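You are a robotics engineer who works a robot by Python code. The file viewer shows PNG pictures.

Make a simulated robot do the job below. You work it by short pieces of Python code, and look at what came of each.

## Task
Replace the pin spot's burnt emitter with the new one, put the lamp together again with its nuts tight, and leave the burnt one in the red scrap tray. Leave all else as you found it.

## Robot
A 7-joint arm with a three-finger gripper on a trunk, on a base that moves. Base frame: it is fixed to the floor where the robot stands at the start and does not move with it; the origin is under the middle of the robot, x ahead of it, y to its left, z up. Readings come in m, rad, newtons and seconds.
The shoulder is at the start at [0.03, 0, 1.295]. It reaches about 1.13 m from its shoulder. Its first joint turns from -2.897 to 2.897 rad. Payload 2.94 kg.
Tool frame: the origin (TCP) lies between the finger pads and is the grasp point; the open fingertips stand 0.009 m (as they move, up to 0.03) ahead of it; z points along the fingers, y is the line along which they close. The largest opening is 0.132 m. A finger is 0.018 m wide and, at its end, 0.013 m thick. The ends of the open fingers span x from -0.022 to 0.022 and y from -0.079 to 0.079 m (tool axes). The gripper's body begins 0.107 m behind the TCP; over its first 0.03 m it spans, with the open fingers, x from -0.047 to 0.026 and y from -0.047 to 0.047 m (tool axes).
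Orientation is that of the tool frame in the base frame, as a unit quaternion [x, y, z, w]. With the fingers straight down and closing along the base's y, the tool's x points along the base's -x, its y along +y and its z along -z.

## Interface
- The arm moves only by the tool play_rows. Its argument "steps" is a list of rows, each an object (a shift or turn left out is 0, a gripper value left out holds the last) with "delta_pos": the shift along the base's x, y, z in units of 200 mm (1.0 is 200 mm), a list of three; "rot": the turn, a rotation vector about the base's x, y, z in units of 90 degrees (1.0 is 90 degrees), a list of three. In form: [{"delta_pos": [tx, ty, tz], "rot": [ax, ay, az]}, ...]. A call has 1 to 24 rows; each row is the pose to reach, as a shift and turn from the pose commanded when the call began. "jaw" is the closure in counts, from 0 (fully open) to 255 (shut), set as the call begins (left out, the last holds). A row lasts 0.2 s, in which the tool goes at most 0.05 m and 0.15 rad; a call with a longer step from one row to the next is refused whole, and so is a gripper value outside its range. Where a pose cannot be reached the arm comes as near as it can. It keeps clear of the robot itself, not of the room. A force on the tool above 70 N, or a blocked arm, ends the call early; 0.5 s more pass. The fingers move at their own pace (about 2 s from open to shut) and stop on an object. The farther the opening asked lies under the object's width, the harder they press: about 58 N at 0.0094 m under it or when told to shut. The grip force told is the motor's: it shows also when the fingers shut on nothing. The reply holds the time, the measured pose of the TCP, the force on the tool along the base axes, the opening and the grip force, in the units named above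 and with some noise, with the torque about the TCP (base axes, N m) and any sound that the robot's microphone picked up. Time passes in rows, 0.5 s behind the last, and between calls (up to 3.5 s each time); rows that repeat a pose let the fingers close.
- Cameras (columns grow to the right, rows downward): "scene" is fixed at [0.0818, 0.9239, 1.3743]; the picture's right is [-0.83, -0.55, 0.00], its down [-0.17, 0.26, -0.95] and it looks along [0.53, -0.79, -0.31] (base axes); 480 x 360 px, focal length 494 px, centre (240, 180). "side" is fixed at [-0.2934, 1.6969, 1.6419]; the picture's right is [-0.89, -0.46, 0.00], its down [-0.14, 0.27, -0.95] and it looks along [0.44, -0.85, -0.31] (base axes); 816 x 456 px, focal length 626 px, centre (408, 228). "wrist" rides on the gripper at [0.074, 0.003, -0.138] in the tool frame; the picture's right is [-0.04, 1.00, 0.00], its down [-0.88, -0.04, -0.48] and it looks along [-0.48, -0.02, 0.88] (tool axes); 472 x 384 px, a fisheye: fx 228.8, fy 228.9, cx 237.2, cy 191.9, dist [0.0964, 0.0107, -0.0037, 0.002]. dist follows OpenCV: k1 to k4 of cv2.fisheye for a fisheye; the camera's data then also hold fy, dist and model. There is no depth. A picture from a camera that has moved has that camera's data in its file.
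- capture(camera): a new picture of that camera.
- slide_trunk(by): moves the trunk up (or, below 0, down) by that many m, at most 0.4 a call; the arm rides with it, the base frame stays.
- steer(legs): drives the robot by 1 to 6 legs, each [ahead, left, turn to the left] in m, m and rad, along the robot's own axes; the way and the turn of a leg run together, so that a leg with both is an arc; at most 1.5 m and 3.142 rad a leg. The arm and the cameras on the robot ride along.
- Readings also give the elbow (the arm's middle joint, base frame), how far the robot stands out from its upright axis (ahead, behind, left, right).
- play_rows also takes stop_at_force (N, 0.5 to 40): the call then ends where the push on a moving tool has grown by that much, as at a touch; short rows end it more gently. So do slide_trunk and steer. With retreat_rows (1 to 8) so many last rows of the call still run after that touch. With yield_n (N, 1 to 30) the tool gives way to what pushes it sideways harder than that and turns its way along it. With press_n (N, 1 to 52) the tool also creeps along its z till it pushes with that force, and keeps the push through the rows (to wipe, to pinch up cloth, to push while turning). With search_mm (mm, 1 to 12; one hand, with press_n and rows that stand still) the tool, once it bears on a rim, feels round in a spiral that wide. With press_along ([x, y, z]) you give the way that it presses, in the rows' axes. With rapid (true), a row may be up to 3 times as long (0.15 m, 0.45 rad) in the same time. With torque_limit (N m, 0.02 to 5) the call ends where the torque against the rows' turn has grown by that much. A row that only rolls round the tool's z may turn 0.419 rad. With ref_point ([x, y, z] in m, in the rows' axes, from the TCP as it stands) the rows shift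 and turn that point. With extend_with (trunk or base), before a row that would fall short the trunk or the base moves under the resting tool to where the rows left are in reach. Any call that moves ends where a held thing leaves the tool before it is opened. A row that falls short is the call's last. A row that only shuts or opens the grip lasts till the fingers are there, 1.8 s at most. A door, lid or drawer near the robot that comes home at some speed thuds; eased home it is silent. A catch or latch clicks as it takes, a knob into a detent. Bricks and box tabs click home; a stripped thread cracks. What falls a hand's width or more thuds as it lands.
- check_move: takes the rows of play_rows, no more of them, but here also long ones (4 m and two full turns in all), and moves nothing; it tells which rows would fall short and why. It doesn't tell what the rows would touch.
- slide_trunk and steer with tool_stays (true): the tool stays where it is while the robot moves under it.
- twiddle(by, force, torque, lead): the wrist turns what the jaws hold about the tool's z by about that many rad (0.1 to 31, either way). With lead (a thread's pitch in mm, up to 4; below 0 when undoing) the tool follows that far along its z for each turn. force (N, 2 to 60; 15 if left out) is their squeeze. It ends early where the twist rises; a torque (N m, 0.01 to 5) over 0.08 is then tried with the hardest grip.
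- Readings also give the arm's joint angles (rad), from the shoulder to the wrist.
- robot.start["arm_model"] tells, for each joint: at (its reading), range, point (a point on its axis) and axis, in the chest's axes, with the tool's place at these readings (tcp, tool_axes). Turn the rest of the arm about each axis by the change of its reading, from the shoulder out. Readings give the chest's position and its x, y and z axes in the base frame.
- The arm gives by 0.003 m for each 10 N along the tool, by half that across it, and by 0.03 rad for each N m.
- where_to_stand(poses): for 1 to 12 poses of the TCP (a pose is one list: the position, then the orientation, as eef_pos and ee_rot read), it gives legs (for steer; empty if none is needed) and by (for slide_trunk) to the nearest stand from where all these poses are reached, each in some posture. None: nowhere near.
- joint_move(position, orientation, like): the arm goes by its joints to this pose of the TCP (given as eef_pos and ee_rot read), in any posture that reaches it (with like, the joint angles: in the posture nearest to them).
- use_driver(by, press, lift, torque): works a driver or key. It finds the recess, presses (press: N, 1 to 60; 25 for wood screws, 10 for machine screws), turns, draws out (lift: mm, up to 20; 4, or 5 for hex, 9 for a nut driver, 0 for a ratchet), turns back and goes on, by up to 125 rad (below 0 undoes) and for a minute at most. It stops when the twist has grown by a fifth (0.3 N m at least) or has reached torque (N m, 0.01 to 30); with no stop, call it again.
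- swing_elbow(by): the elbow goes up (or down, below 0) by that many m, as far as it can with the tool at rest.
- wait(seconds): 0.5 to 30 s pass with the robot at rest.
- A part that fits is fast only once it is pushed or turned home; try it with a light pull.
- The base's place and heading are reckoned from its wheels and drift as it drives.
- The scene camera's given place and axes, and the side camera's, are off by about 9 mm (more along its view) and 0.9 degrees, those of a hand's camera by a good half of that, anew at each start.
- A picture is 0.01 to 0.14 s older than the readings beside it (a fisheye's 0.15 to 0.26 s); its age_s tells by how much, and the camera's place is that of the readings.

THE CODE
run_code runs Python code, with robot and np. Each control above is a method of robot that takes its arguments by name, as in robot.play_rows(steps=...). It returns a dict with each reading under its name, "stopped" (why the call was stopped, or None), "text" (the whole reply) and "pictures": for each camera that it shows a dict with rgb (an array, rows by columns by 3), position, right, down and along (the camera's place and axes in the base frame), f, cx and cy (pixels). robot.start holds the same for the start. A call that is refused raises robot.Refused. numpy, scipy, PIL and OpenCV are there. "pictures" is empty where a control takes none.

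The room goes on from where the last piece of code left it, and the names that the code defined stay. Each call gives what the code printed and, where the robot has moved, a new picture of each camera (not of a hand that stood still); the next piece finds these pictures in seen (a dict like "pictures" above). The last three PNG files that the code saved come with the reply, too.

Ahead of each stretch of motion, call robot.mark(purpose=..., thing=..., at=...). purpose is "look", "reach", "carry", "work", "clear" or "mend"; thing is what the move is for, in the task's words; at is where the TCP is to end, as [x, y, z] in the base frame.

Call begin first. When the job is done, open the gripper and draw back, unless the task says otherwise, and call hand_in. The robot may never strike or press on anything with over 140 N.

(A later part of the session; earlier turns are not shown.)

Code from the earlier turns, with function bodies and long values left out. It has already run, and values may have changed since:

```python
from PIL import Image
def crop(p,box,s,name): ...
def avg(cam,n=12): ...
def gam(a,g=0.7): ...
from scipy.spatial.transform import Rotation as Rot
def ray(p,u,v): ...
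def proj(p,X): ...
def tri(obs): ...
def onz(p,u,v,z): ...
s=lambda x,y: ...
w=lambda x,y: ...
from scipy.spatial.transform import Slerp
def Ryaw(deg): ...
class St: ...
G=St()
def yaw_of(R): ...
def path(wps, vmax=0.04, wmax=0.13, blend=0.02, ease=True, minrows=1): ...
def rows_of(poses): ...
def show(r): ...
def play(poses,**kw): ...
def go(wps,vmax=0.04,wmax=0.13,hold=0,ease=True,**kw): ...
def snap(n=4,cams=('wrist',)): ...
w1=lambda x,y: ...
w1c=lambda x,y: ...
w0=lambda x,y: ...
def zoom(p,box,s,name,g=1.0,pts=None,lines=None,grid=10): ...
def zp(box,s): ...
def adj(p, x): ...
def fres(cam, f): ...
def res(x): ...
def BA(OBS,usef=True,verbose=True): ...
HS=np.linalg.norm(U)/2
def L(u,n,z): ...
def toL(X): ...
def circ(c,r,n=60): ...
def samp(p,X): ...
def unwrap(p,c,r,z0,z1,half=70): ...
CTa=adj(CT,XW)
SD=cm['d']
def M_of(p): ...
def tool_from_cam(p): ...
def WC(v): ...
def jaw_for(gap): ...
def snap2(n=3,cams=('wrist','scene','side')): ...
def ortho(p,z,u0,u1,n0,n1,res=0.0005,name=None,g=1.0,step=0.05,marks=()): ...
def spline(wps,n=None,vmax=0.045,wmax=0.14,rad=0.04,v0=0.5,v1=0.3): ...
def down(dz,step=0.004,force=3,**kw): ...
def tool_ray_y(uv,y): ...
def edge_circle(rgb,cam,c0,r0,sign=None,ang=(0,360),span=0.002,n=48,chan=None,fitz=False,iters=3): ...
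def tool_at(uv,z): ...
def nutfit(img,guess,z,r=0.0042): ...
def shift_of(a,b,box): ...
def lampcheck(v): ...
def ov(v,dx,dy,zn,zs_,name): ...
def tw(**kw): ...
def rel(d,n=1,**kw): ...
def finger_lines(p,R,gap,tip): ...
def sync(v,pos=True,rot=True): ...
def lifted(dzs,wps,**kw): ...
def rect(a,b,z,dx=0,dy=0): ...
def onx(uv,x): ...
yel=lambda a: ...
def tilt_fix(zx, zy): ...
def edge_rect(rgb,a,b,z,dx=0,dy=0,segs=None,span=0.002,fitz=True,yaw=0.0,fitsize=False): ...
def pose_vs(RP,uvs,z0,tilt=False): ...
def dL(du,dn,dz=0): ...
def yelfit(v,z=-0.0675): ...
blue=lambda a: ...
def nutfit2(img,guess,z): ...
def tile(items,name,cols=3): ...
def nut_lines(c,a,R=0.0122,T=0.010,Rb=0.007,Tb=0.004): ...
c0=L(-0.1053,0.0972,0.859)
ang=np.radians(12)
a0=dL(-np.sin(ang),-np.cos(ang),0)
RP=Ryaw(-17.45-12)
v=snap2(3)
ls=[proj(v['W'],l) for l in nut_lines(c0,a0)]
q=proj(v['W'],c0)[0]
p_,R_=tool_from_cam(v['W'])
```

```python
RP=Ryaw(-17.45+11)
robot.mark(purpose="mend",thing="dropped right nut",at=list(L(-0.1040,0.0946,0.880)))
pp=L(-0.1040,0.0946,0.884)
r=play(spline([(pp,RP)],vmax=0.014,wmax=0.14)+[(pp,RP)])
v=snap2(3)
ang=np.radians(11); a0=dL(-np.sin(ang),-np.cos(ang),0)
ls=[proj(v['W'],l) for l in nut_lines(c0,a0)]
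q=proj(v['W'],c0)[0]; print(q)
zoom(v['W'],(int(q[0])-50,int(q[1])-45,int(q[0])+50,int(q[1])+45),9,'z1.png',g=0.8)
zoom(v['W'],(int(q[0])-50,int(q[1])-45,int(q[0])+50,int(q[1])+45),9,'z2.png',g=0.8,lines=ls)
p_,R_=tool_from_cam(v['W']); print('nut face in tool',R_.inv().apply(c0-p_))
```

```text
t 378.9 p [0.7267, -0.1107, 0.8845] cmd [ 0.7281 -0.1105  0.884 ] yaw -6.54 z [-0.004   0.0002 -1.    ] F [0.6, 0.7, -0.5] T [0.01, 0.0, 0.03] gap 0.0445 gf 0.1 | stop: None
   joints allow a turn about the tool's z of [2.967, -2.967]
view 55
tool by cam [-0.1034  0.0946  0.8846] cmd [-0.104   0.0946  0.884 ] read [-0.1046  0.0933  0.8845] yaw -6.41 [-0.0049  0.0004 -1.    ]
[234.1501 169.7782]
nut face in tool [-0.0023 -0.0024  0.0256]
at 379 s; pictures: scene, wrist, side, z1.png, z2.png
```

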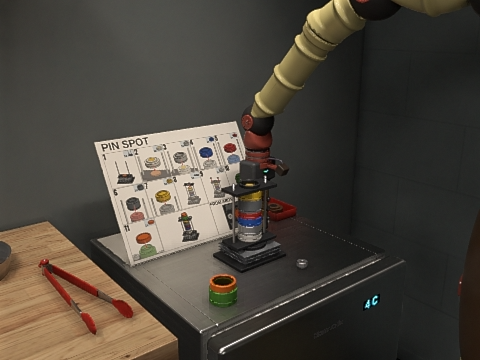

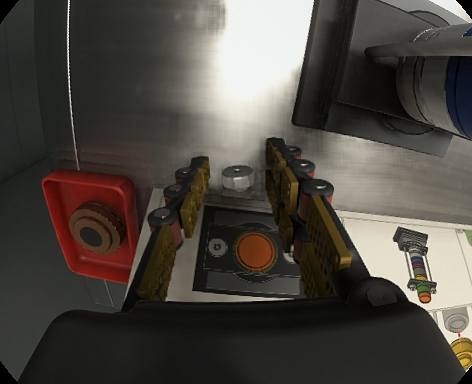

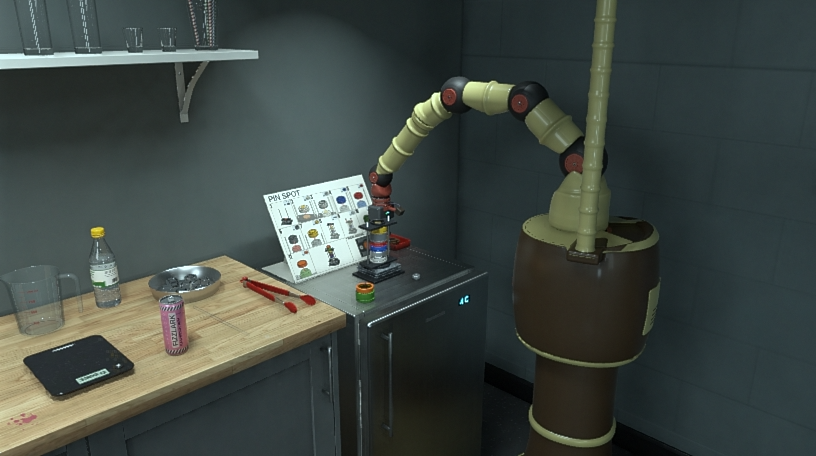

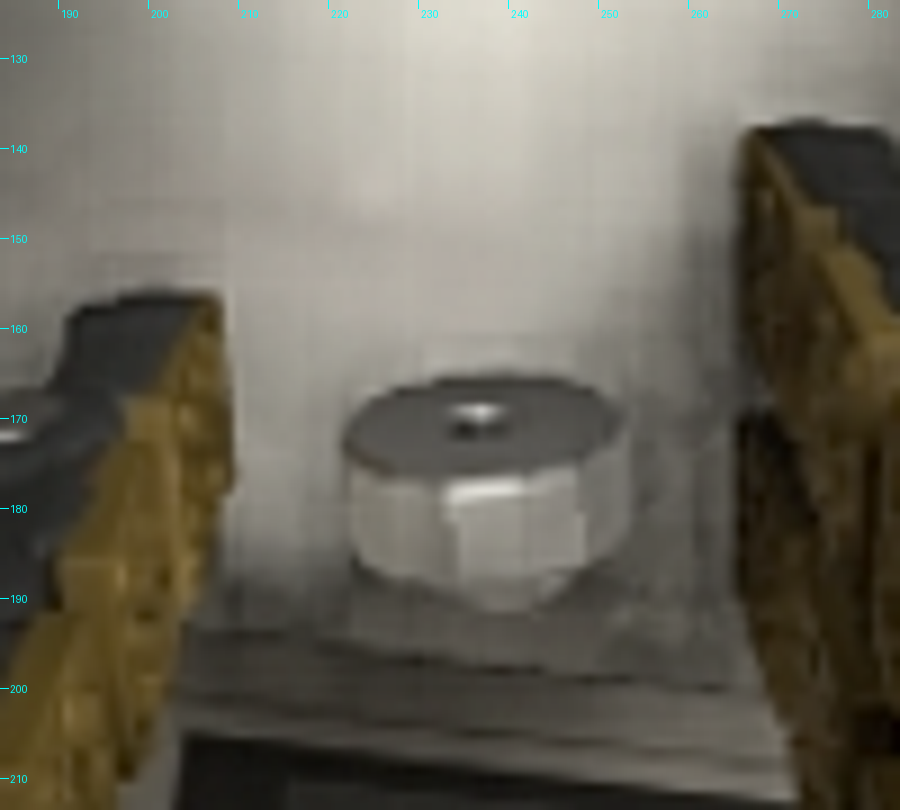

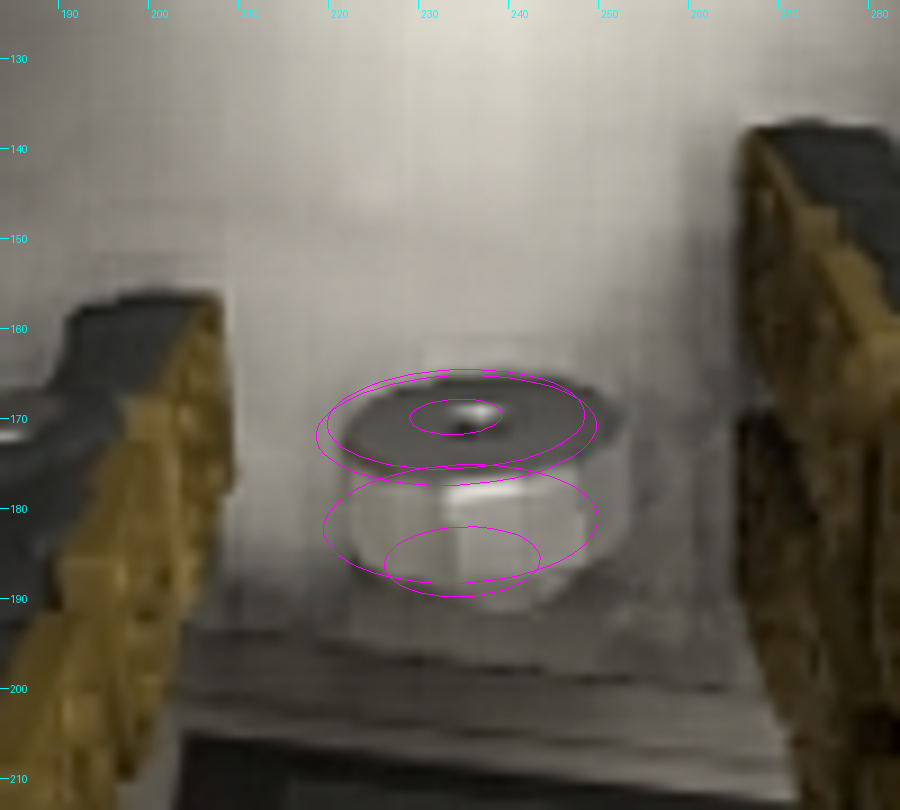

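```python
print(tool_at((237,170.2),0.0250))
r=down(0.004,step=0.002,force=3)
r=play([(G.p,G.R)],jaw=jaw_for(0.016))
print(r['text'])
v=snap2(3)
zoom(v['W'],(187,125,287,215),9,'z1.png',g=0.8)
Image.fromarray(v['wrist']['rgb']).resize((944,768),Image.BICUBIC).save('w.png')
```

```text
[-0.0025 -0.0001  0.025 ]
t 379.8 p [0.7264, -0.1125, 0.8799] cmd [ 0.7281 -0.1105  0.88  ] yaw -6.54 z [-0.006   0.0003 -1.    ] F [-0.8, 0.0, -0.5] T [0.0, 0.01, 0.03] gap 0.0445 gf 0.1 | stop: None
   joints allow a turn about the tool's z of [2.967, -2.967]
t 381.1 p [0.7261, -0.1123, 0.88] cmd [ 0.7281 -0.1105  0.88  ] yaw -6.54 z [-0.006   0.0003 -1.    ] F [-1.3, -0.8, -0.5] T [0.02, 0.04, 0.01] gap 0.0229 gf 36.4 | stop: None
   mean force [0.1, 0.14, 0.03]
   joints allow a turn about the tool's z of [2.967, -2.967]
time: 381.1
eef_pos: [0.7261, -0.1123, 0.88]
ee_rot: [0.057, 0.998, 0.0, -0.003]
ft_force: [-1.3, -0.8, -0.5]
mean force: [0.1, 0.14, 0.03]
wrist_torque: [0.02, 0.04, 0.01]
finger_gap: 0.0229
gripper_force: 36.4
joint angles: [0.162, 0.876, 0.503, 1.049, 0.002, 0.714, -0.047]
elbow: [0.4205, -0.0655, 1.4405]
joints allow a turn about the tool's z of: [2.967, -2.967]
trunk travel left (down, up): [-0.358, 0.182]
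robot x, y, heading: [0.0002, 0.0017, 0.001]
stands out: [0.787, 0.27, 0.271, 0.27]
chest position: [0.0088, -0.0003, 1.2924]
chest axes: [[1.0, 0.0, -0.0065], [0.0, 1.0, 0.0001], [0.0065, -0.0001, 1.0]]
view 56
tool by cam [-0.1051  0.0952  0.88  ] cmd [-0.104   0.0946  0.88  ] read [-0.1063  0.0933  0.88  ] yaw -6.36 [-0.0059  0.0003 -1.    ]
at 381 s; pictures: scene, wrist, side, z1.png, w.png
```

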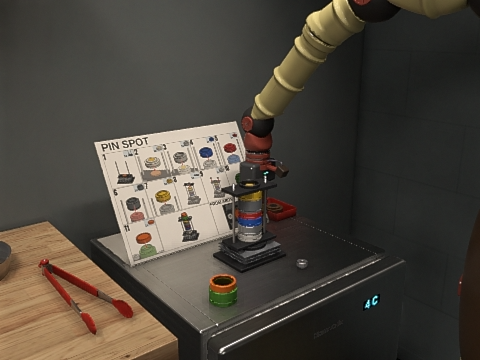

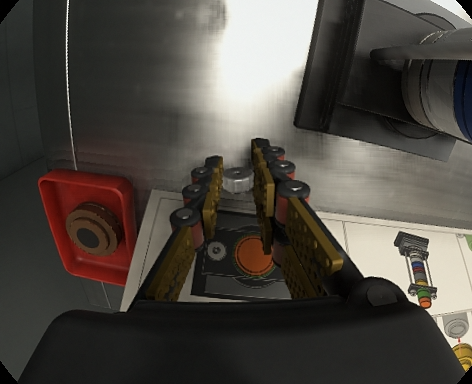

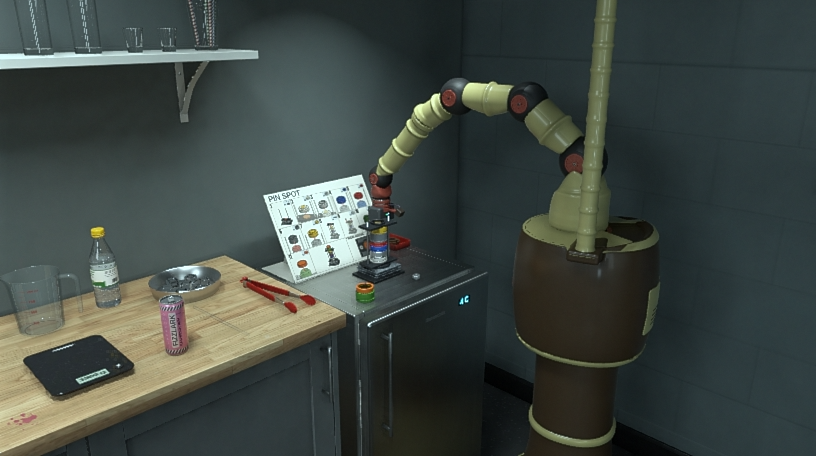

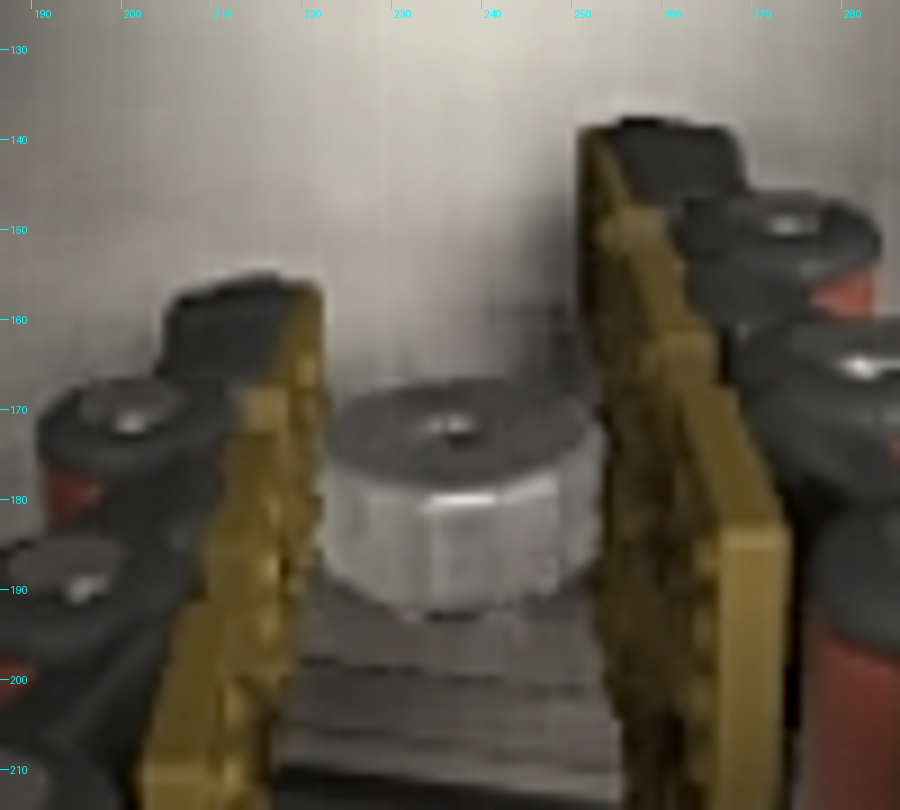

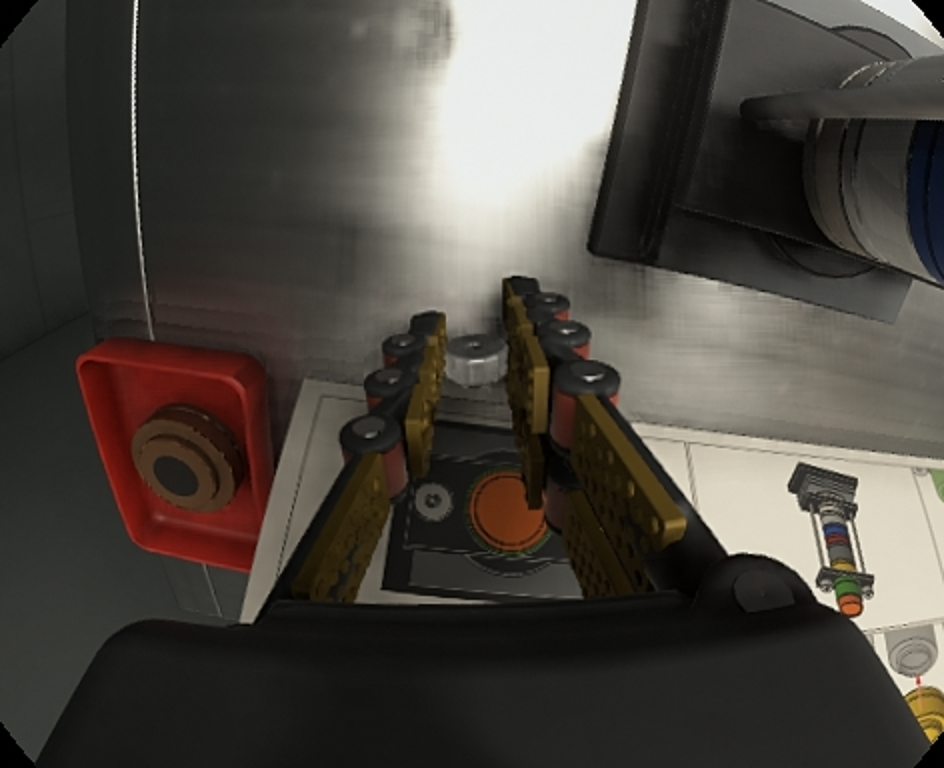

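```python
print(tool_at((237,172.5),0.021))
Uv=dL(1,0,0); Nv=dL(0,1,0); Zv=np.array([0,0,1.])
RH=Rot.from_matrix(np.stack([Zv,np.cross(Uv,Zv),Uv],1))
print(np.linalg.det(np.stack([Zv,np.cross(Uv,Zv),Uv],1)), toL(L(0,0,0)+RH.apply([0,1,0])))
sl=Slerp([0,1],Rot.concatenate([RP,RH]))
print(np.degrees((RH*RP.inv()).magnitude()))
wps=[(L(-0.115,0.075,0.925),RP),(L(-0.135,0.02,1.03),sl(0.6)),(L(-0.105,0.001,1.075),RH),(L(-0.069,0.001,1.068),RH)]
ps=spline(wps,vmax=0.03,wmax=0.14)
print(len(ps))
for p,R in ps:
    print(toL(p).round(3),'body',toL(p+R.apply([0,0,-0.12])).round(3),'wrist',toL(p+R.apply([0,0,-0.28])).round(3),'cam',toL(p+R.apply([0.074,0,-0.138])).round(3))
r=robot.check_move(steps=rows_of(ps[:24])); print(r['text'])
```

```text
[-0.0027 -0.0002  0.021 ]
1.0 [-0.  1.  0.]
126.54627667559862
21
[-0.107  0.089  0.893] body [-0.107  0.089  1.013] wrist [-0.107  0.089  1.173] cam [-0.121  0.016  1.031]
[-0.113  0.077  0.919] body [-0.113  0.077  1.039] wrist [-0.113  0.077  1.199] cam [-0.127  0.005  1.057]
[-0.117  0.069  0.936] body [-0.122  0.075  1.056] wrist [-0.129  0.082  1.216] cam [-0.133  0.002  1.077]
[-0.119  0.065  0.944] body [-0.133  0.08   1.063] wrist [-0.151  0.099  1.22 ] cam [-0.14   0.008  1.089]
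[-0.12   0.06   0.953] body [-0.144  0.083  1.069] wrist [-0.175  0.114  1.223] cam [-0.147  0.014  1.1  ]
[-0.122  0.055  0.964] body [-0.156  0.085  1.075] wrist [-0.2    0.125  1.223] cam [-0.156  0.018  1.112]
[-0.124  0.049  0.974] body [-0.168  0.085  1.08 ] wrist [-0.226  0.133  1.221] cam [-0.165  0.022  1.123]
[-0.126  0.044  0.985] body [-0.18   0.084  1.084] wrist [-0.252  0.138  1.217] cam [-0.175  0.025  1.132]
[-0.128  0.038  0.996] body [-0.192  0.081  1.088] wrist [-0.277  0.139  1.21 ] cam [-0.186  0.027  1.141]
[-0.13   0.033  1.006] body [-0.203  0.078  1.089] wrist [-0.301  0.138  1.201] cam [-0.197  0.029  1.147]
[-0.13   0.028  1.014] body [-0.213  0.073  1.089] wrist [-0.323  0.133  1.189] cam [-0.207  0.03   1.151]
[-0.13   0.024  1.022] body [-0.221  0.068  1.087] wrist [-0.342  0.126  1.174] cam [-0.216  0.03   1.153]
[-0.129  0.02   1.032] body [-0.227  0.061  1.087] wrist [-0.358  0.115  1.161] cam [-0.224  0.028  1.156]
[-0.126  0.016  1.041] body [-0.231  0.052  1.086] wrist [-0.371  0.101  1.146] cam [-0.23   0.026  1.158]
[-0.122  0.012  1.049] body [-0.233  0.043  1.084] wrist [-0.38   0.084  1.131] cam [-0.235  0.023  1.157]
[-0.118  0.009  1.056] body [-0.232  0.033  1.081] wrist [-0.386  0.065  1.114] cam [-0.238  0.019  1.155]
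[-0.113  0.007  1.061] body [-0.231  0.023  1.077] wrist [-0.388  0.045  1.097] cam [-0.24   0.014  1.152]
[-0.108  0.005  1.065] body [-0.228  0.012  1.072] wrist [-0.387  0.022  1.08 ] cam [-0.242  0.009  1.146]
[-0.097  0.002  1.07 ] body [-0.217  0.002  1.07 ] wrist [-0.377  0.002  1.07 ] cam [-0.235  0.002  1.144]
[-0.078  0.001  1.07 ] body [-0.198  0.001  1.07 ] wrist [-0.358  0.001  1.07 ] cam [-0.216  0.001  1.144]
[-0.069  0.001  1.068] body [-0.189  0.001  1.068] wrist [-0.349  0.001  1.068] cam [-0.207  0.001  1.142]
every row is in reach
at 381 s; pictures: scene, wrist, side
```

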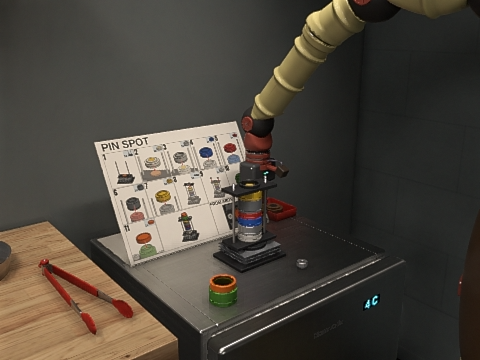

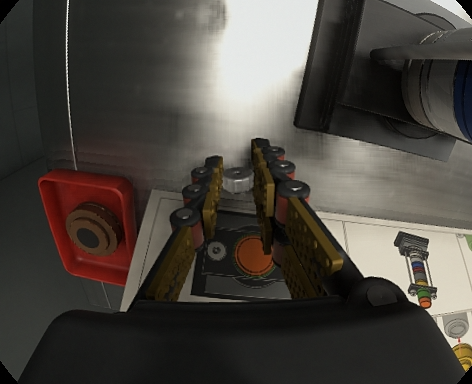

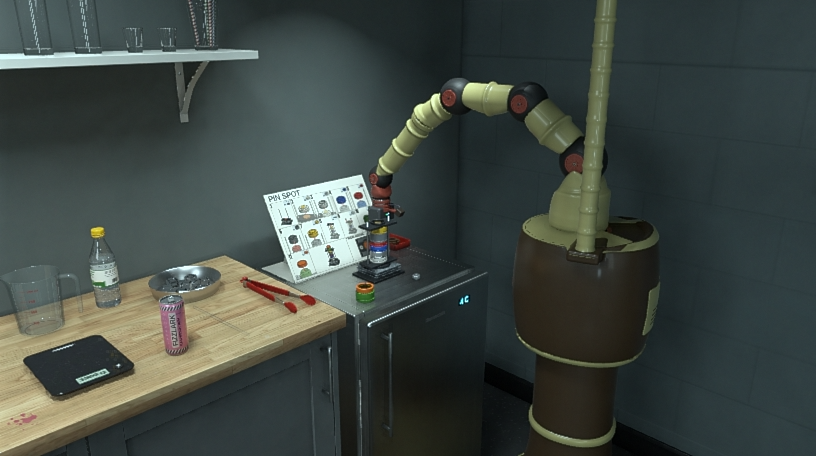

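```python
for uv in [(487,378),(540,405),(620,440),(650,455)]:
    X=onz(SD,uv[0],uv[1],0.0); print(uv,X,toL(X))
vg=v
robot.mark(purpose="mend",thing="dropped right nut",at=list(L(-0.069,0.001,1.068)))
r=play([(G.p+[0,0,0.004],G.R),(G.p+[0,0,0.013],G.R)])
v=snap2(3)
a=zoom(vg['W'],(207,145,267,205),8,'z1.png',g=0.8); b=zoom(v['W'],(207,145,267,205),8,'z2.png',g=0.8)
im=Image.new('RGB',(960,480)); im.paste(a,(0,0)); im.paste(b,(480,0)); im.save('z1.png')
zoom(v['D'],(440,330,700,456),4,'z2.png',g=0.5,grid=20)
```

```text
(487, 378) [ 0.5706 -0.8634  0.    ] [-0.8695  0.1703  0.    ]
(540, 405) [ 0.2782 -0.7582  0.    ] [-0.8569 -0.1402  0.    ]
(620, 440) [-0.0865 -0.6636  0.    ] [-0.876  -0.5165  0.    ]
(650, 455) [-0.2094 -0.6198  0.    ] [-0.8711 -0.6469  0.    ]
t 382.0 p [0.7267, -0.113, 0.8939] cmd [ 0.7281 -0.1105  0.893 ] yaw -6.54 z [-0.006   0.0003 -1.    ] F [0.4, 0.7, -1.0] T [-0.02, 0.01, 0.01] gap 0.0229 gf 36.2 | stop: None
   joints allow a turn about the tool's z of [2.967, -2.967]
view 57
tool by cam [-0.1061  0.0943  0.8932] cmd [-0.104   0.0946  0.893 ] read [-0.1068  0.094   0.8939] yaw -6.70 [-0.0047 -0.0008 -1.    ]
at 382 s; pictures: scene, wrist, side, z1.png, z2.png
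```

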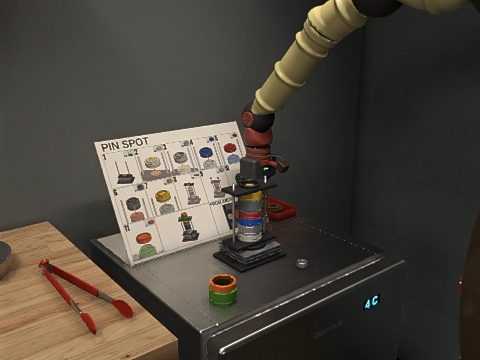

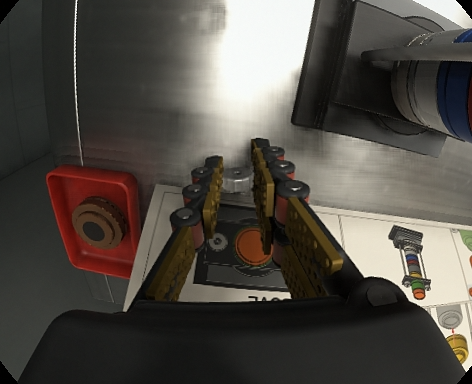

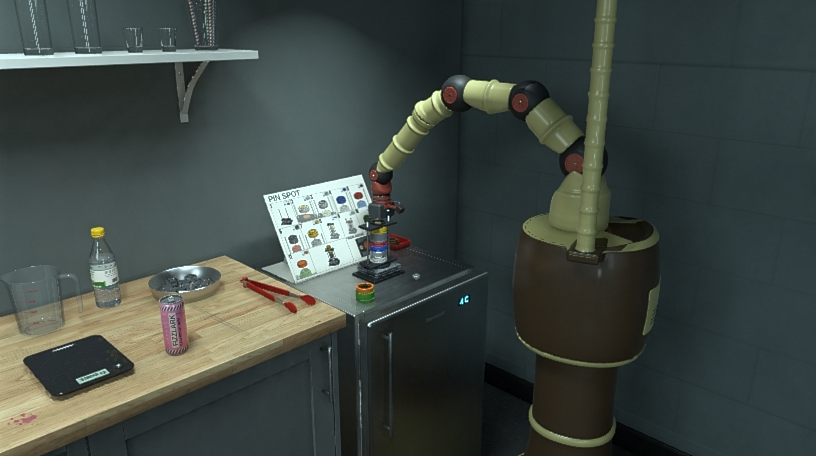

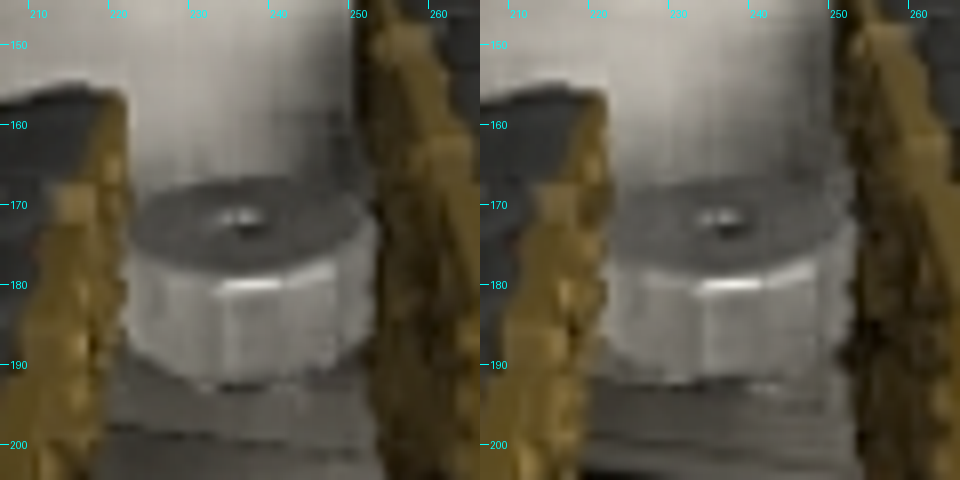

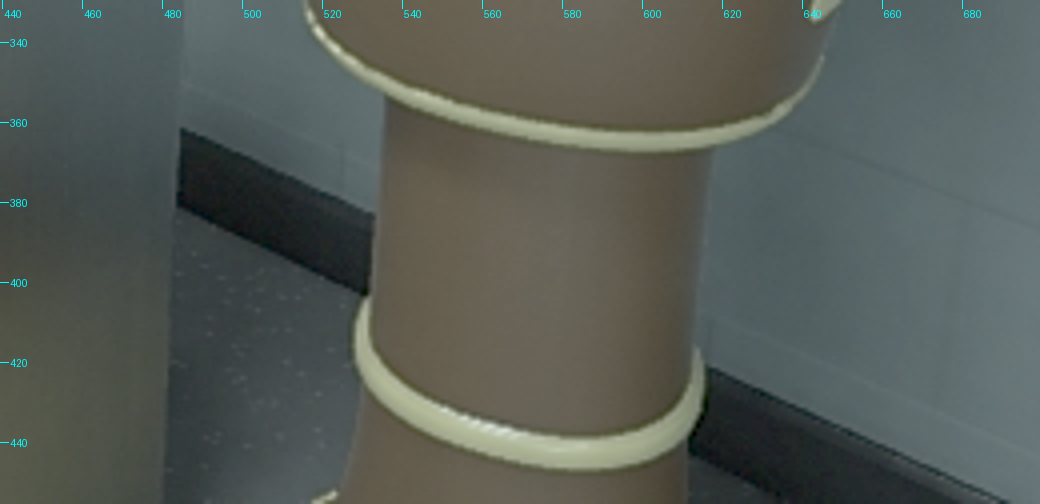

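```python
wps=[(L(-0.115,0.075,0.93),RP),(L(-0.135,0.02,1.03),sl(0.6)),(L(-0.105,0.001,1.072),RH),(L(-0.070,0.001,1.066),RH)]
ps=spline(wps,vmax=0.028,wmax=0.135)
print(len(ps))
ps=ps+[ps[-1]]*min(2,24-len(ps))
r=play(ps)
print(r['text'])
v=snap2(4)
zoom(v['W'],(177,130,297,250),8,'z1.png',g=0.7)
Image.fromarray(v['wrist']['rgb']).resize((944,768),Image.BICUBIC).save('w.png')
zoom(v['S'],(215,140,315,215),9,'z2.png',g=0.6)
```

```text
21
t 387.5 p [0.6495, -0.0499, 1.0668] cmd [ 0.649 -0.05   1.066] yaw -107.43 z [ 0.2995  0.9541 -0.0008] F [0.4, 0.2, -0.3] T [0.0, 0.02, -0.03] gap 0.0229 gf 36.8 | stop: None
   mean force [0.04, 0.18, -0.11]
   joints allow a turn about the tool's z of [2.618, -3.665]
time: 387.5
eef_pos: [0.6495, -0.0499, 1.0668]
ee_rot: [0.57, 0.419, 0.57, -0.418]
ft_force: [0.4, 0.2, -0.3]
mean force: [0.04, 0.18, -0.11]
wrist_torque: [0.0, 0.02, -0.03]
finger_gap: 0.0229
gripper_force: 36.8
joint angles: [0.518, 0.906, 0.496, 1.307, 1.375, 1.658, 0.417]
elbow: [0.3781, -0.199, 1.4266]
joints allow a turn about the tool's z of: [2.618, -3.665]
trunk travel left (down, up): [-0.358, 0.182]
robot x, y, heading: [0.0002, 0.0017, 0.001]
stands out: [0.681, 0.27, 0.27, 0.363]
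chest position: [0.0078, -0.0025, 1.2932]
chest axes: [[1.0, 0.0, -0.0056], [0.0, 1.0, 0.0014], [0.0056, -0.0014, 1.0]]
view 58
tool by cam [-0.0684  0.0023  1.0654] cmd [-0.07   0.001  1.066] read [-0.0698  0.0015  1.0668] yaw -107.25 [ 0.2966  0.955  -0.0041]
at 387 s; pictures: scene, wrist, side, z1.png, w.png, z2.png
```

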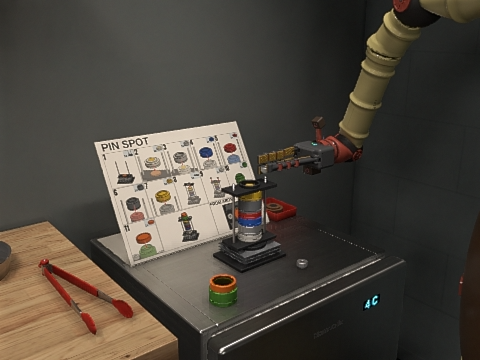

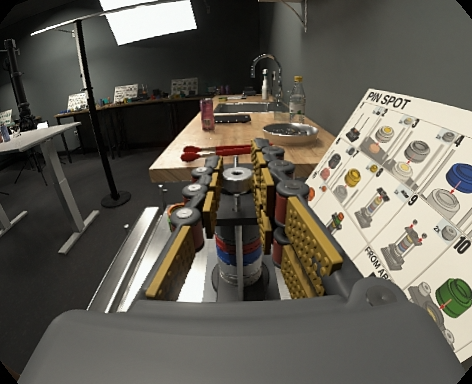

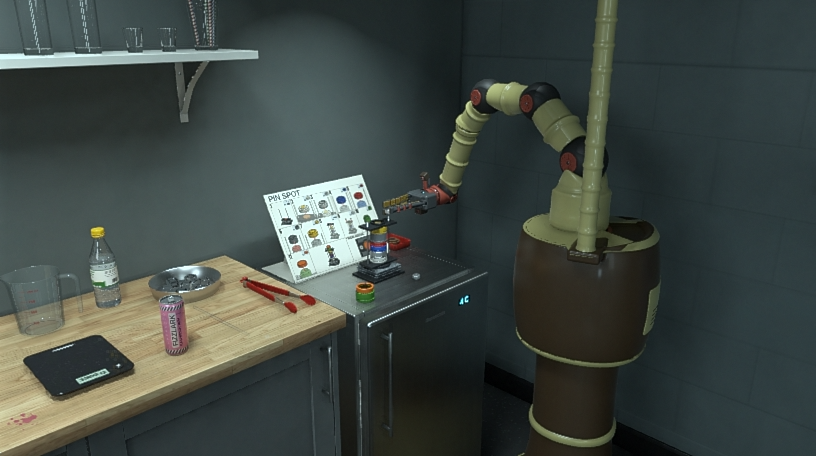

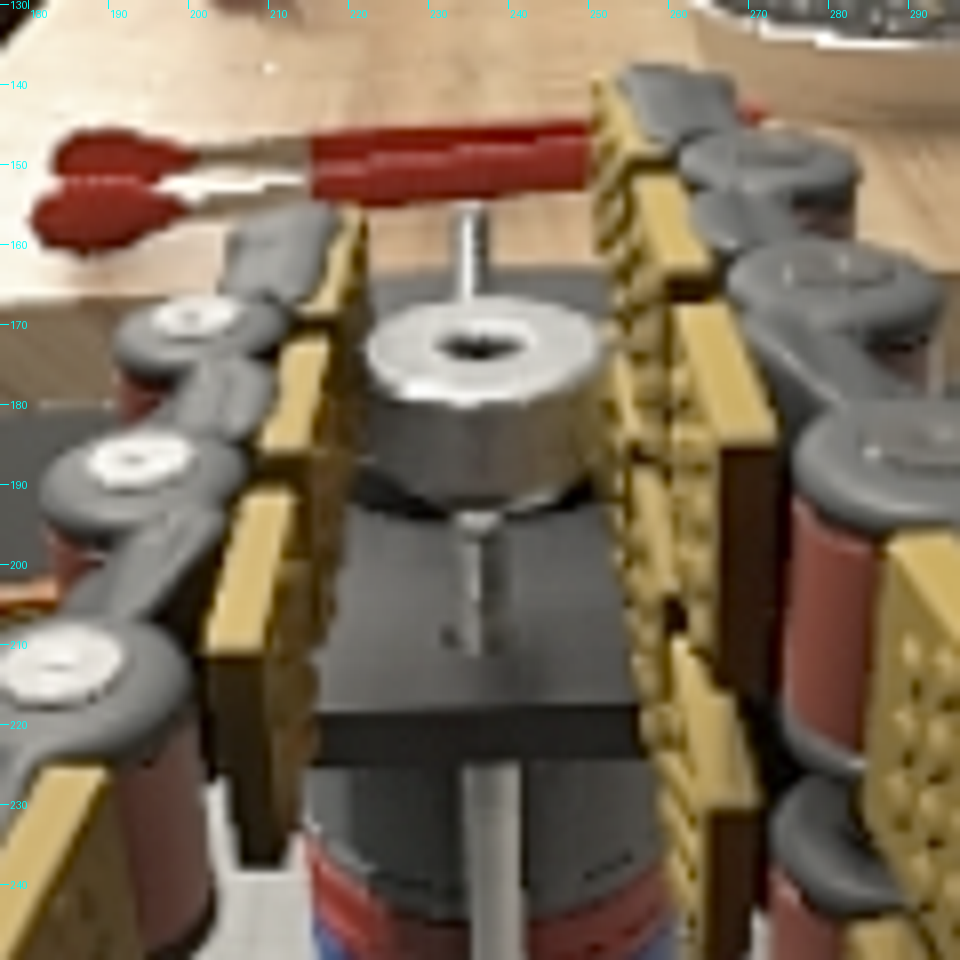

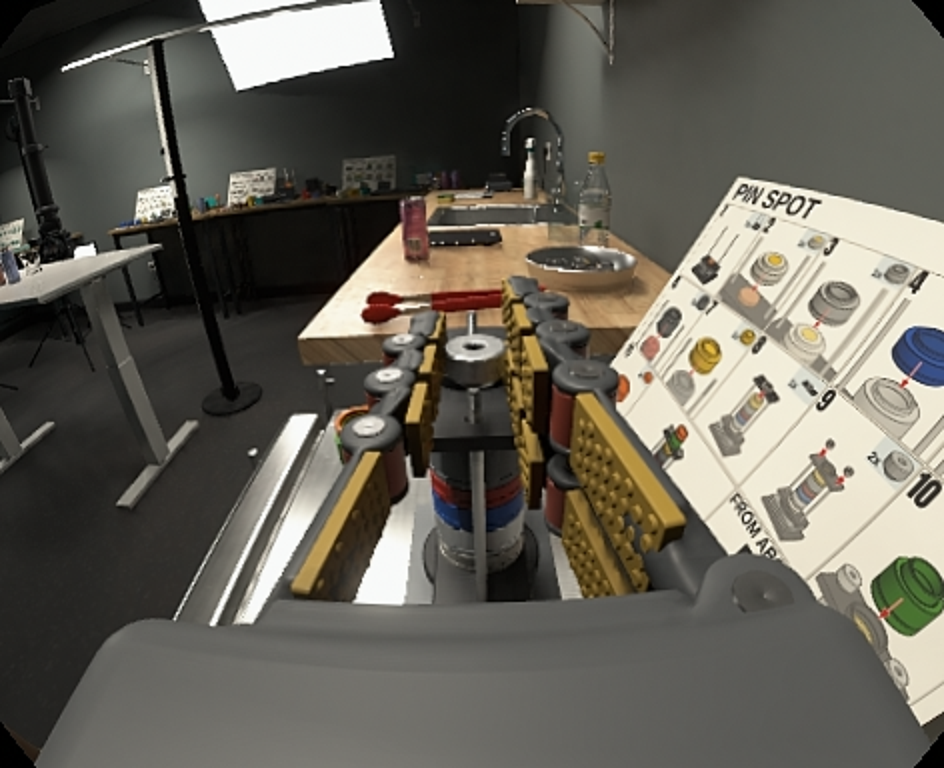

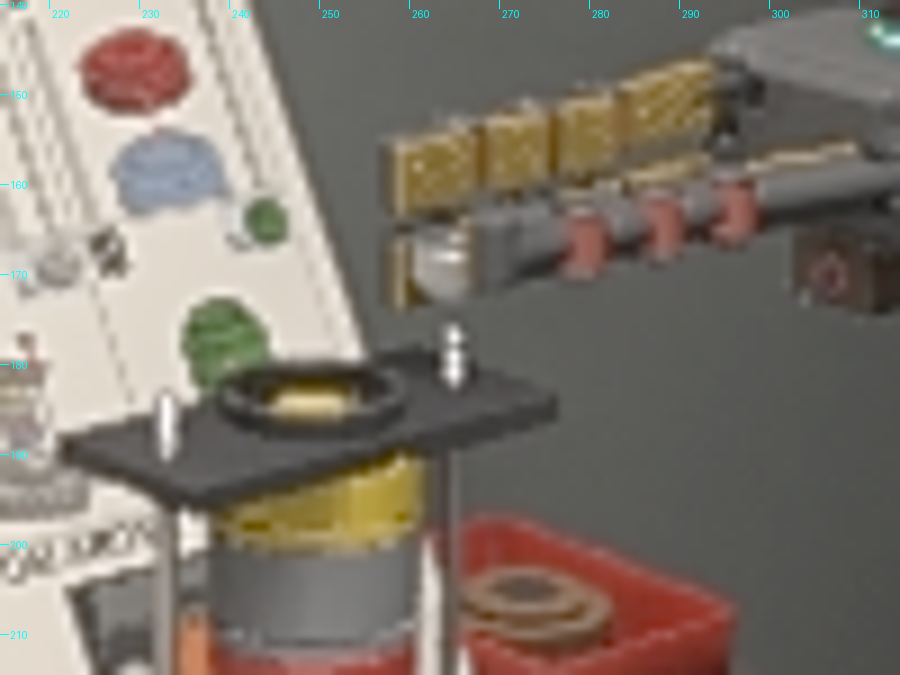

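```python
def tool_x(uv,x):
    o,d=ray(CTa,*uv); return o+d*(x-o[0])/d[0]
print('nut face',tool_at((236.4,172.6),0.021))
for h in (-0.0255,-0.0265,-0.0275):
    a=tool_x((236.6,194.2),h); b=tool_x((235.5,155.4),h); c=tool_x((237.2,209.8),h-0.015)
    print(h,'near tip',a,'far tip',b,'spacing',np.linalg.norm(a-b),'near base',c)
p_,R_=tool_from_cam(v['W'])
# overlay in the tool frame
nc=tool_at((236.4,172.6),0.021)
def ringT(c,r):
    t=np.linspace(0,2*np.pi,49); return np.array(c)+r*np.stack([0*t,np.cos(t),np.sin(t)],1)
ls=[proj(CTa,ringT(nc,0.0112)),proj(CTa,ringT(nc,0.004)),proj(CTa,ringT(nc-[0.001,0,0],0.012)),proj(CTa,ringT(nc-[0.010,0,0],0.012)),proj(CTa,ringT(nc-[0.0145,0,0],0.007)),proj(CTa,np.linspace(nc,nc-[0.1,0,0],20)),proj(CTa,ringT([-0.0265,nc[1],nc[2]],0.002)),proj(CTa,ringT([-0.0415,nc[1],nc[2]],0.0035))]
zoom(v['W'],(207,150,267,230),12,'z1.png',g=0.7,lines=ls)
zoom(v['W'],(207,150,267,230),12,'z2.png',g=0.7)
nb=p_+R_.apply(nc)
print('nut in lamp',toL(nb))
zoom(v['S'],(250,152,282,190),24,'z3.png',g=0.7,lines=[proj(v['S'],[nb,nb-[0,0,0.1]]),proj(v['S'],[L(-HS,0,1.04),L(-HS,0,0.95)])],grid=5)
```

```text
nut face [-0.0028 -0.0006  0.021 ]
-0.0255 near tip [-0.0255 -0.0013  0.0281] far tip [-0.0255 -0.0021  0.1262] spacing 0.09808218641700475 near base [-0.0405 -0.0014  0.0273]
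-0.0265 near tip [-0.0265 -0.0013  0.0299] far tip [-0.0265 -0.0022  0.129 ] spacing 0.09914220497970563 near base [-0.0415 -0.0014  0.0288]
-0.0275 near tip [-0.0275 -0.0014  0.0317] far tip [-0.0275 -0.0022  0.1319] spacing 0.1002022235424065 near base [-0.0425 -0.0014  0.0304]
nut in lamp [-0.0474  0.0016  1.0626]
at 387 s; pictures: z1.png, z2.png, z3.png
```

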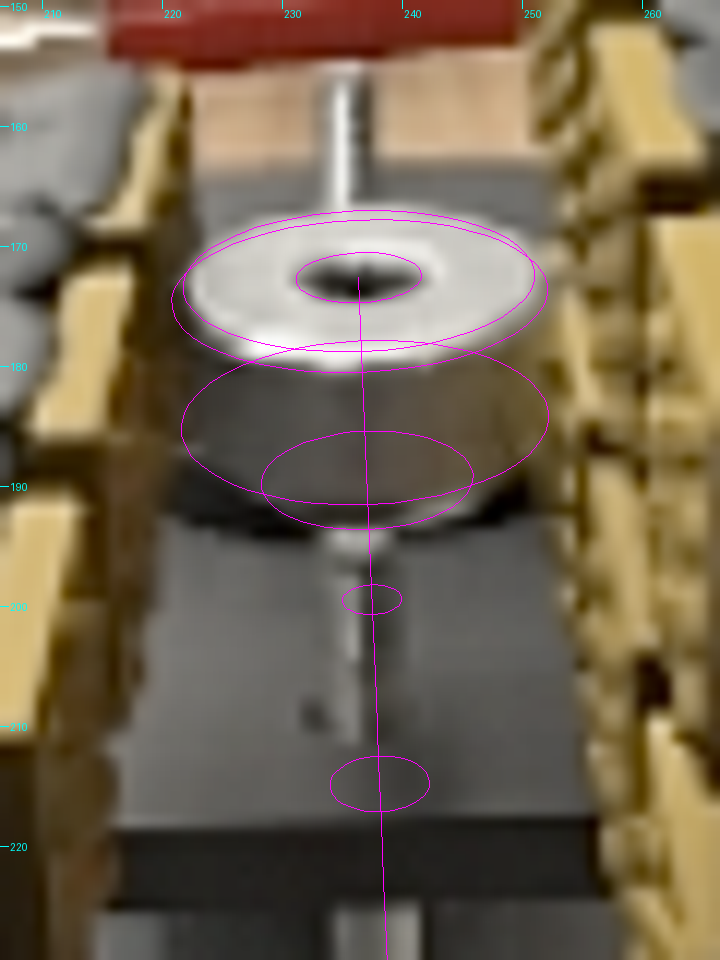

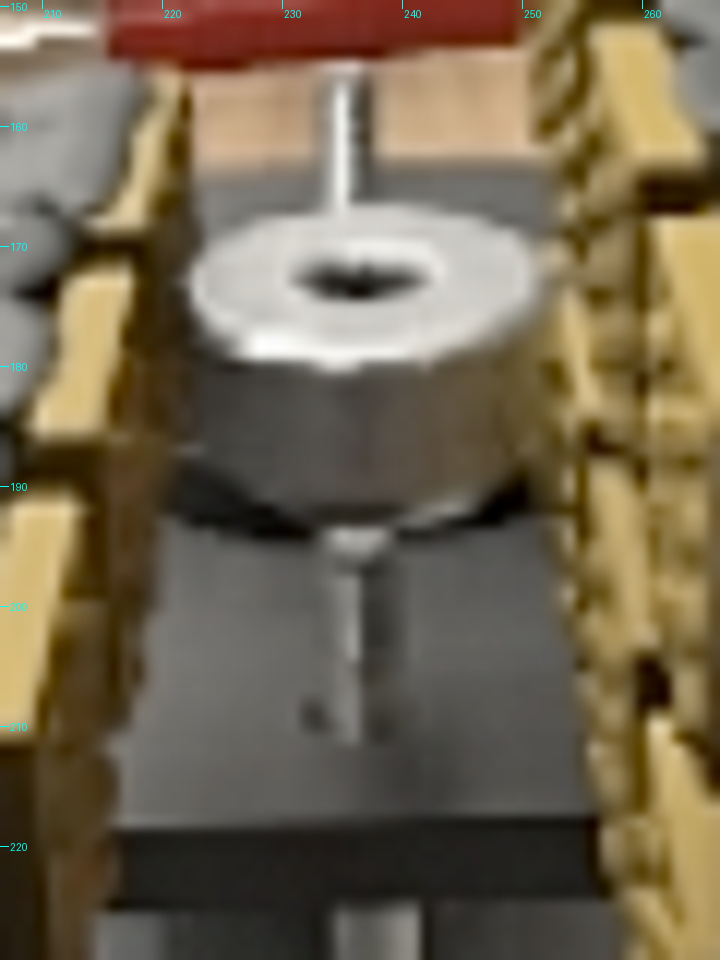

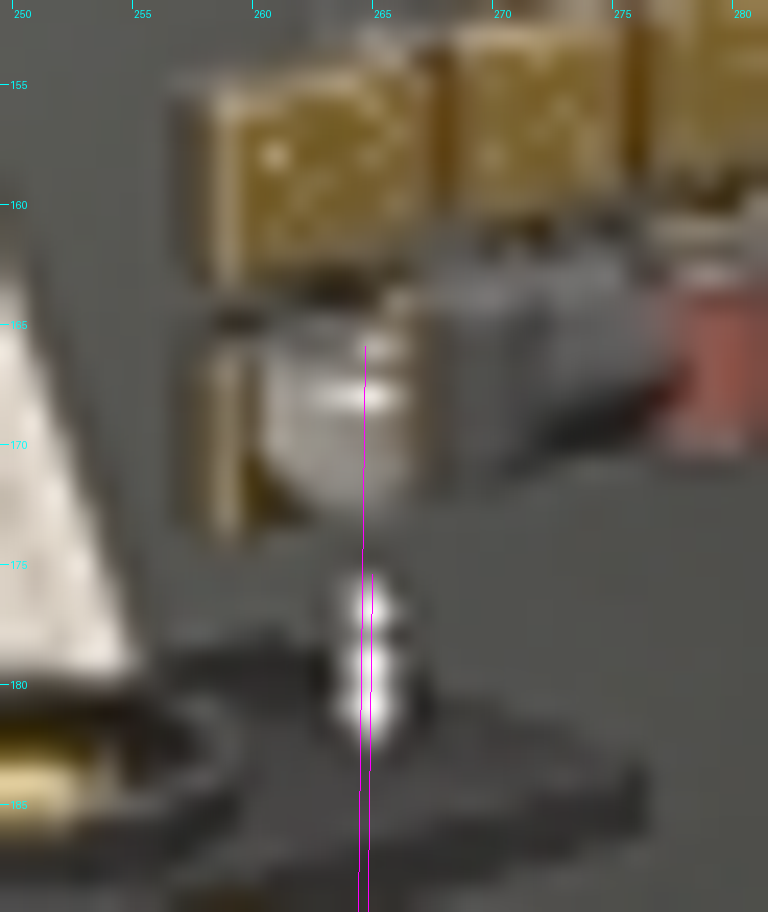

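```python
vv=snap2(12)
ref=G.views[5]
print(ref.keys())
box=(252,156,280,190)
a=zoom(vv['S'],box,18,'z1.png',g=0.7,grid=5); b=zoom(ref['S'],box,18,'z2.png',g=0.7,grid=5)
im=Image.new('RGB',(a.width*2,a.height)); im.paste(a,(0,0)); im.paste(b,(a.width,0)); im.save('z1.png')
np.set_printoptions(linewidth=200)
print(np.arange(256,274))
print(vv['S']['rgb'][163:185,256:274,2].astype(int))
print(ref['S']['rgb'][172:186,256:274,2].astype(int))
q=proj(SD,L(-HS,0,1.045))[0]; print(q)
box=(int(q[0])-14,int(q[1])-17,int(q[0])+14,int(q[1])+17)
a=zoom(vv['D'],box,18,'z2.png',g=0.7,grid=5)
if 'D' in ref:
    b=zoom(ref['D'],box,18,'z2.png',g=0.7,grid=5)
    im=Image.new('RGB',(a.width*2,a.height)); im.paste(a,(0,0)); im.paste(b,(a.width,0)); im.save('z2.png')
# lamp model over the wrist picture
def rectL(du,dn,z): 
    c=[L(-du,-dn,z),L(du,-dn,z),L(du,dn,z),L(-du,dn,z),L(-du,-dn,z)]
    return np.concatenate([np.linspace(c[i],c[i+1],15) for i in range(4)])
ls=[proj(vv['W'],x) for x in [rectL(0.06,0.0287,1.0245),np.linspace(L(-HS,0,1.0395),L(-HS,0,0.87),20),np.linspace(L(HS,0,1.0395),L(HS,0,1.0245),5),rectL(0.069,0.054,0.855)]]
zoom(vv['W'],(177,140,297,310),6,'z3.png',g=0.7,lines=ls)
```

```text
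view 59
tool by cam [-0.0684  0.0023  1.0654] cmd [-0.07   0.001  1.066] read [-0.0698  0.0015  1.0668] yaw -107.25 [ 0.2966  0.955  -0.0041]
dict_keys(['wrist', 'scene', 'side', 'r', 'cmd', 'W', 'S', 'D'])
[256 257 258 259 260 261 262 263 264 265 266 267 268 269 270 271 272 273]
[[ 52  45  28  62  29  21  22  12  12  23  21  41  59  66  66  66  69  75]
 [ 52  52  47  44  39  36  23  14  13  22  73  60  68  76  83  67  57  71]
 [ 51  45  38  19  21  43  53  65  59  61  61  37  39  54  54  43  38  54]
 [ 51  39  37  54  55  72  61  61  76 136  92  40  33  43  45  37  43  58]
 [ 51  36  43  76  43 100  91  97  92  84  58  34  34  44  46  41  45  54]
 [ 51  32  33  59  37 112 113 145 178 208 109  40  34  45  46  41  40  39]
 [ 50  32  32  57  36 109 103 106  98  99  65  36  35  44  46  39  29  19]
 [ 50  32  31  58  37 111 107 106  98  88  68  38  35  46  46  38  22  15]
 [ 50  31  33  62  10  61  98 101 103  95  81  44  32  41  38  28  32  41]
 [ 49  31  33  65   8  14  53  87  95  88  64  42  34  42  40  44  49  49]
 [ 49  33  35  70  16  12  23  51  61  66  57  50  48  49  48  48  48  47]
 [ 49  47  40  49  31  48  50  49  47  46  48  47  49  48  47  47  47  45]
 [ 48  49  47  47  47  51  50  48  47  44  43  48  48  47  47  47  47  46]
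 [ 45  50  50  50  51  51  50  48  79 137  45  44  47  47  47  47  47  46]
 [ 44  50  52  52  54  53  52  43  90 240  85  43  47  47  47  47  47  47]
 [ 43  53  55  44  37  31  49  43  69 128  37  43  48  47  47  47  47  47]
 [ 34  26  21  19  20  19  19  18 102 243  83  42  48  47  47  47  47  47]
 [ 31  22  23  21  22  21  20  14  85 213  68  23  45  49  48  48  48  47]
 [ 20  37  52  36  26  25  25  29 116 247  83  16  29  33  36  46  50  49]
 [ 11  16  36  46  36  35  34  27  50 136  44  23  33  36  32  33  34  38]
 [ 15  16  32  47  36  38  38  37  33  45  29  33  35  36  34  35  36  36]
 [ 29  42  52  37  32  39  39  39  39  38  38  41  40  39  38  38  38  43]]
[[ 47  48  49  50  49  50  50  50  50  50  50  50  49  49  47  48  48  48]
 [ 48  49  50  49  50  50  50  49  48  47  48  49  48  49  48  49  49  48]
 [ 49  49  49  49  49  49  49  49  50  66  50  51  55  48  47  48  48  48]
 [ 48  48  49  48  53  42  43  49  68 148  78  68  78  78  48  47  48  48]
 [ 45  49  49  49  71  66  50  58  75 112  69  71  81  87  41  47  47  48]
 [ 43  50  50  49  45  65 108 163 206 161 152 125  98  55  35  49  48  48]
 [ 42  51  54  46  42  42  53  69  80  69  70  49  40  26  35  50  48  48]
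 [ 40  34  26  23  46  48  66  62  56  63  67  37  37  28  30  51  49  48]
 [ 24  31  27  22  36  45  63  66  62  71  73  50  42  28  41  51  50  49]
 [  9  22  25  24  21  26  36  42  45  49  44  31  30  24  32  41  51  50]
 [  1   3  15  28  28  20  28  40  55  56  44  31  27  23  24  25  33  37]
 [ 14   4  14  19  21  20  21  23  31  29  30  29  27  25  27  27  27  26]
 [ 24  17  15   4  19  24  27  30  31  33  33  32  30  27  28  28  29  30]
 [ 14  13   8   6  23  25  28  32  31  33  35  33  31  30  28  26  25  21]]
[388.186  214.2364]
at 387 s; pictures: z1.png, z2.png, z3.png
```

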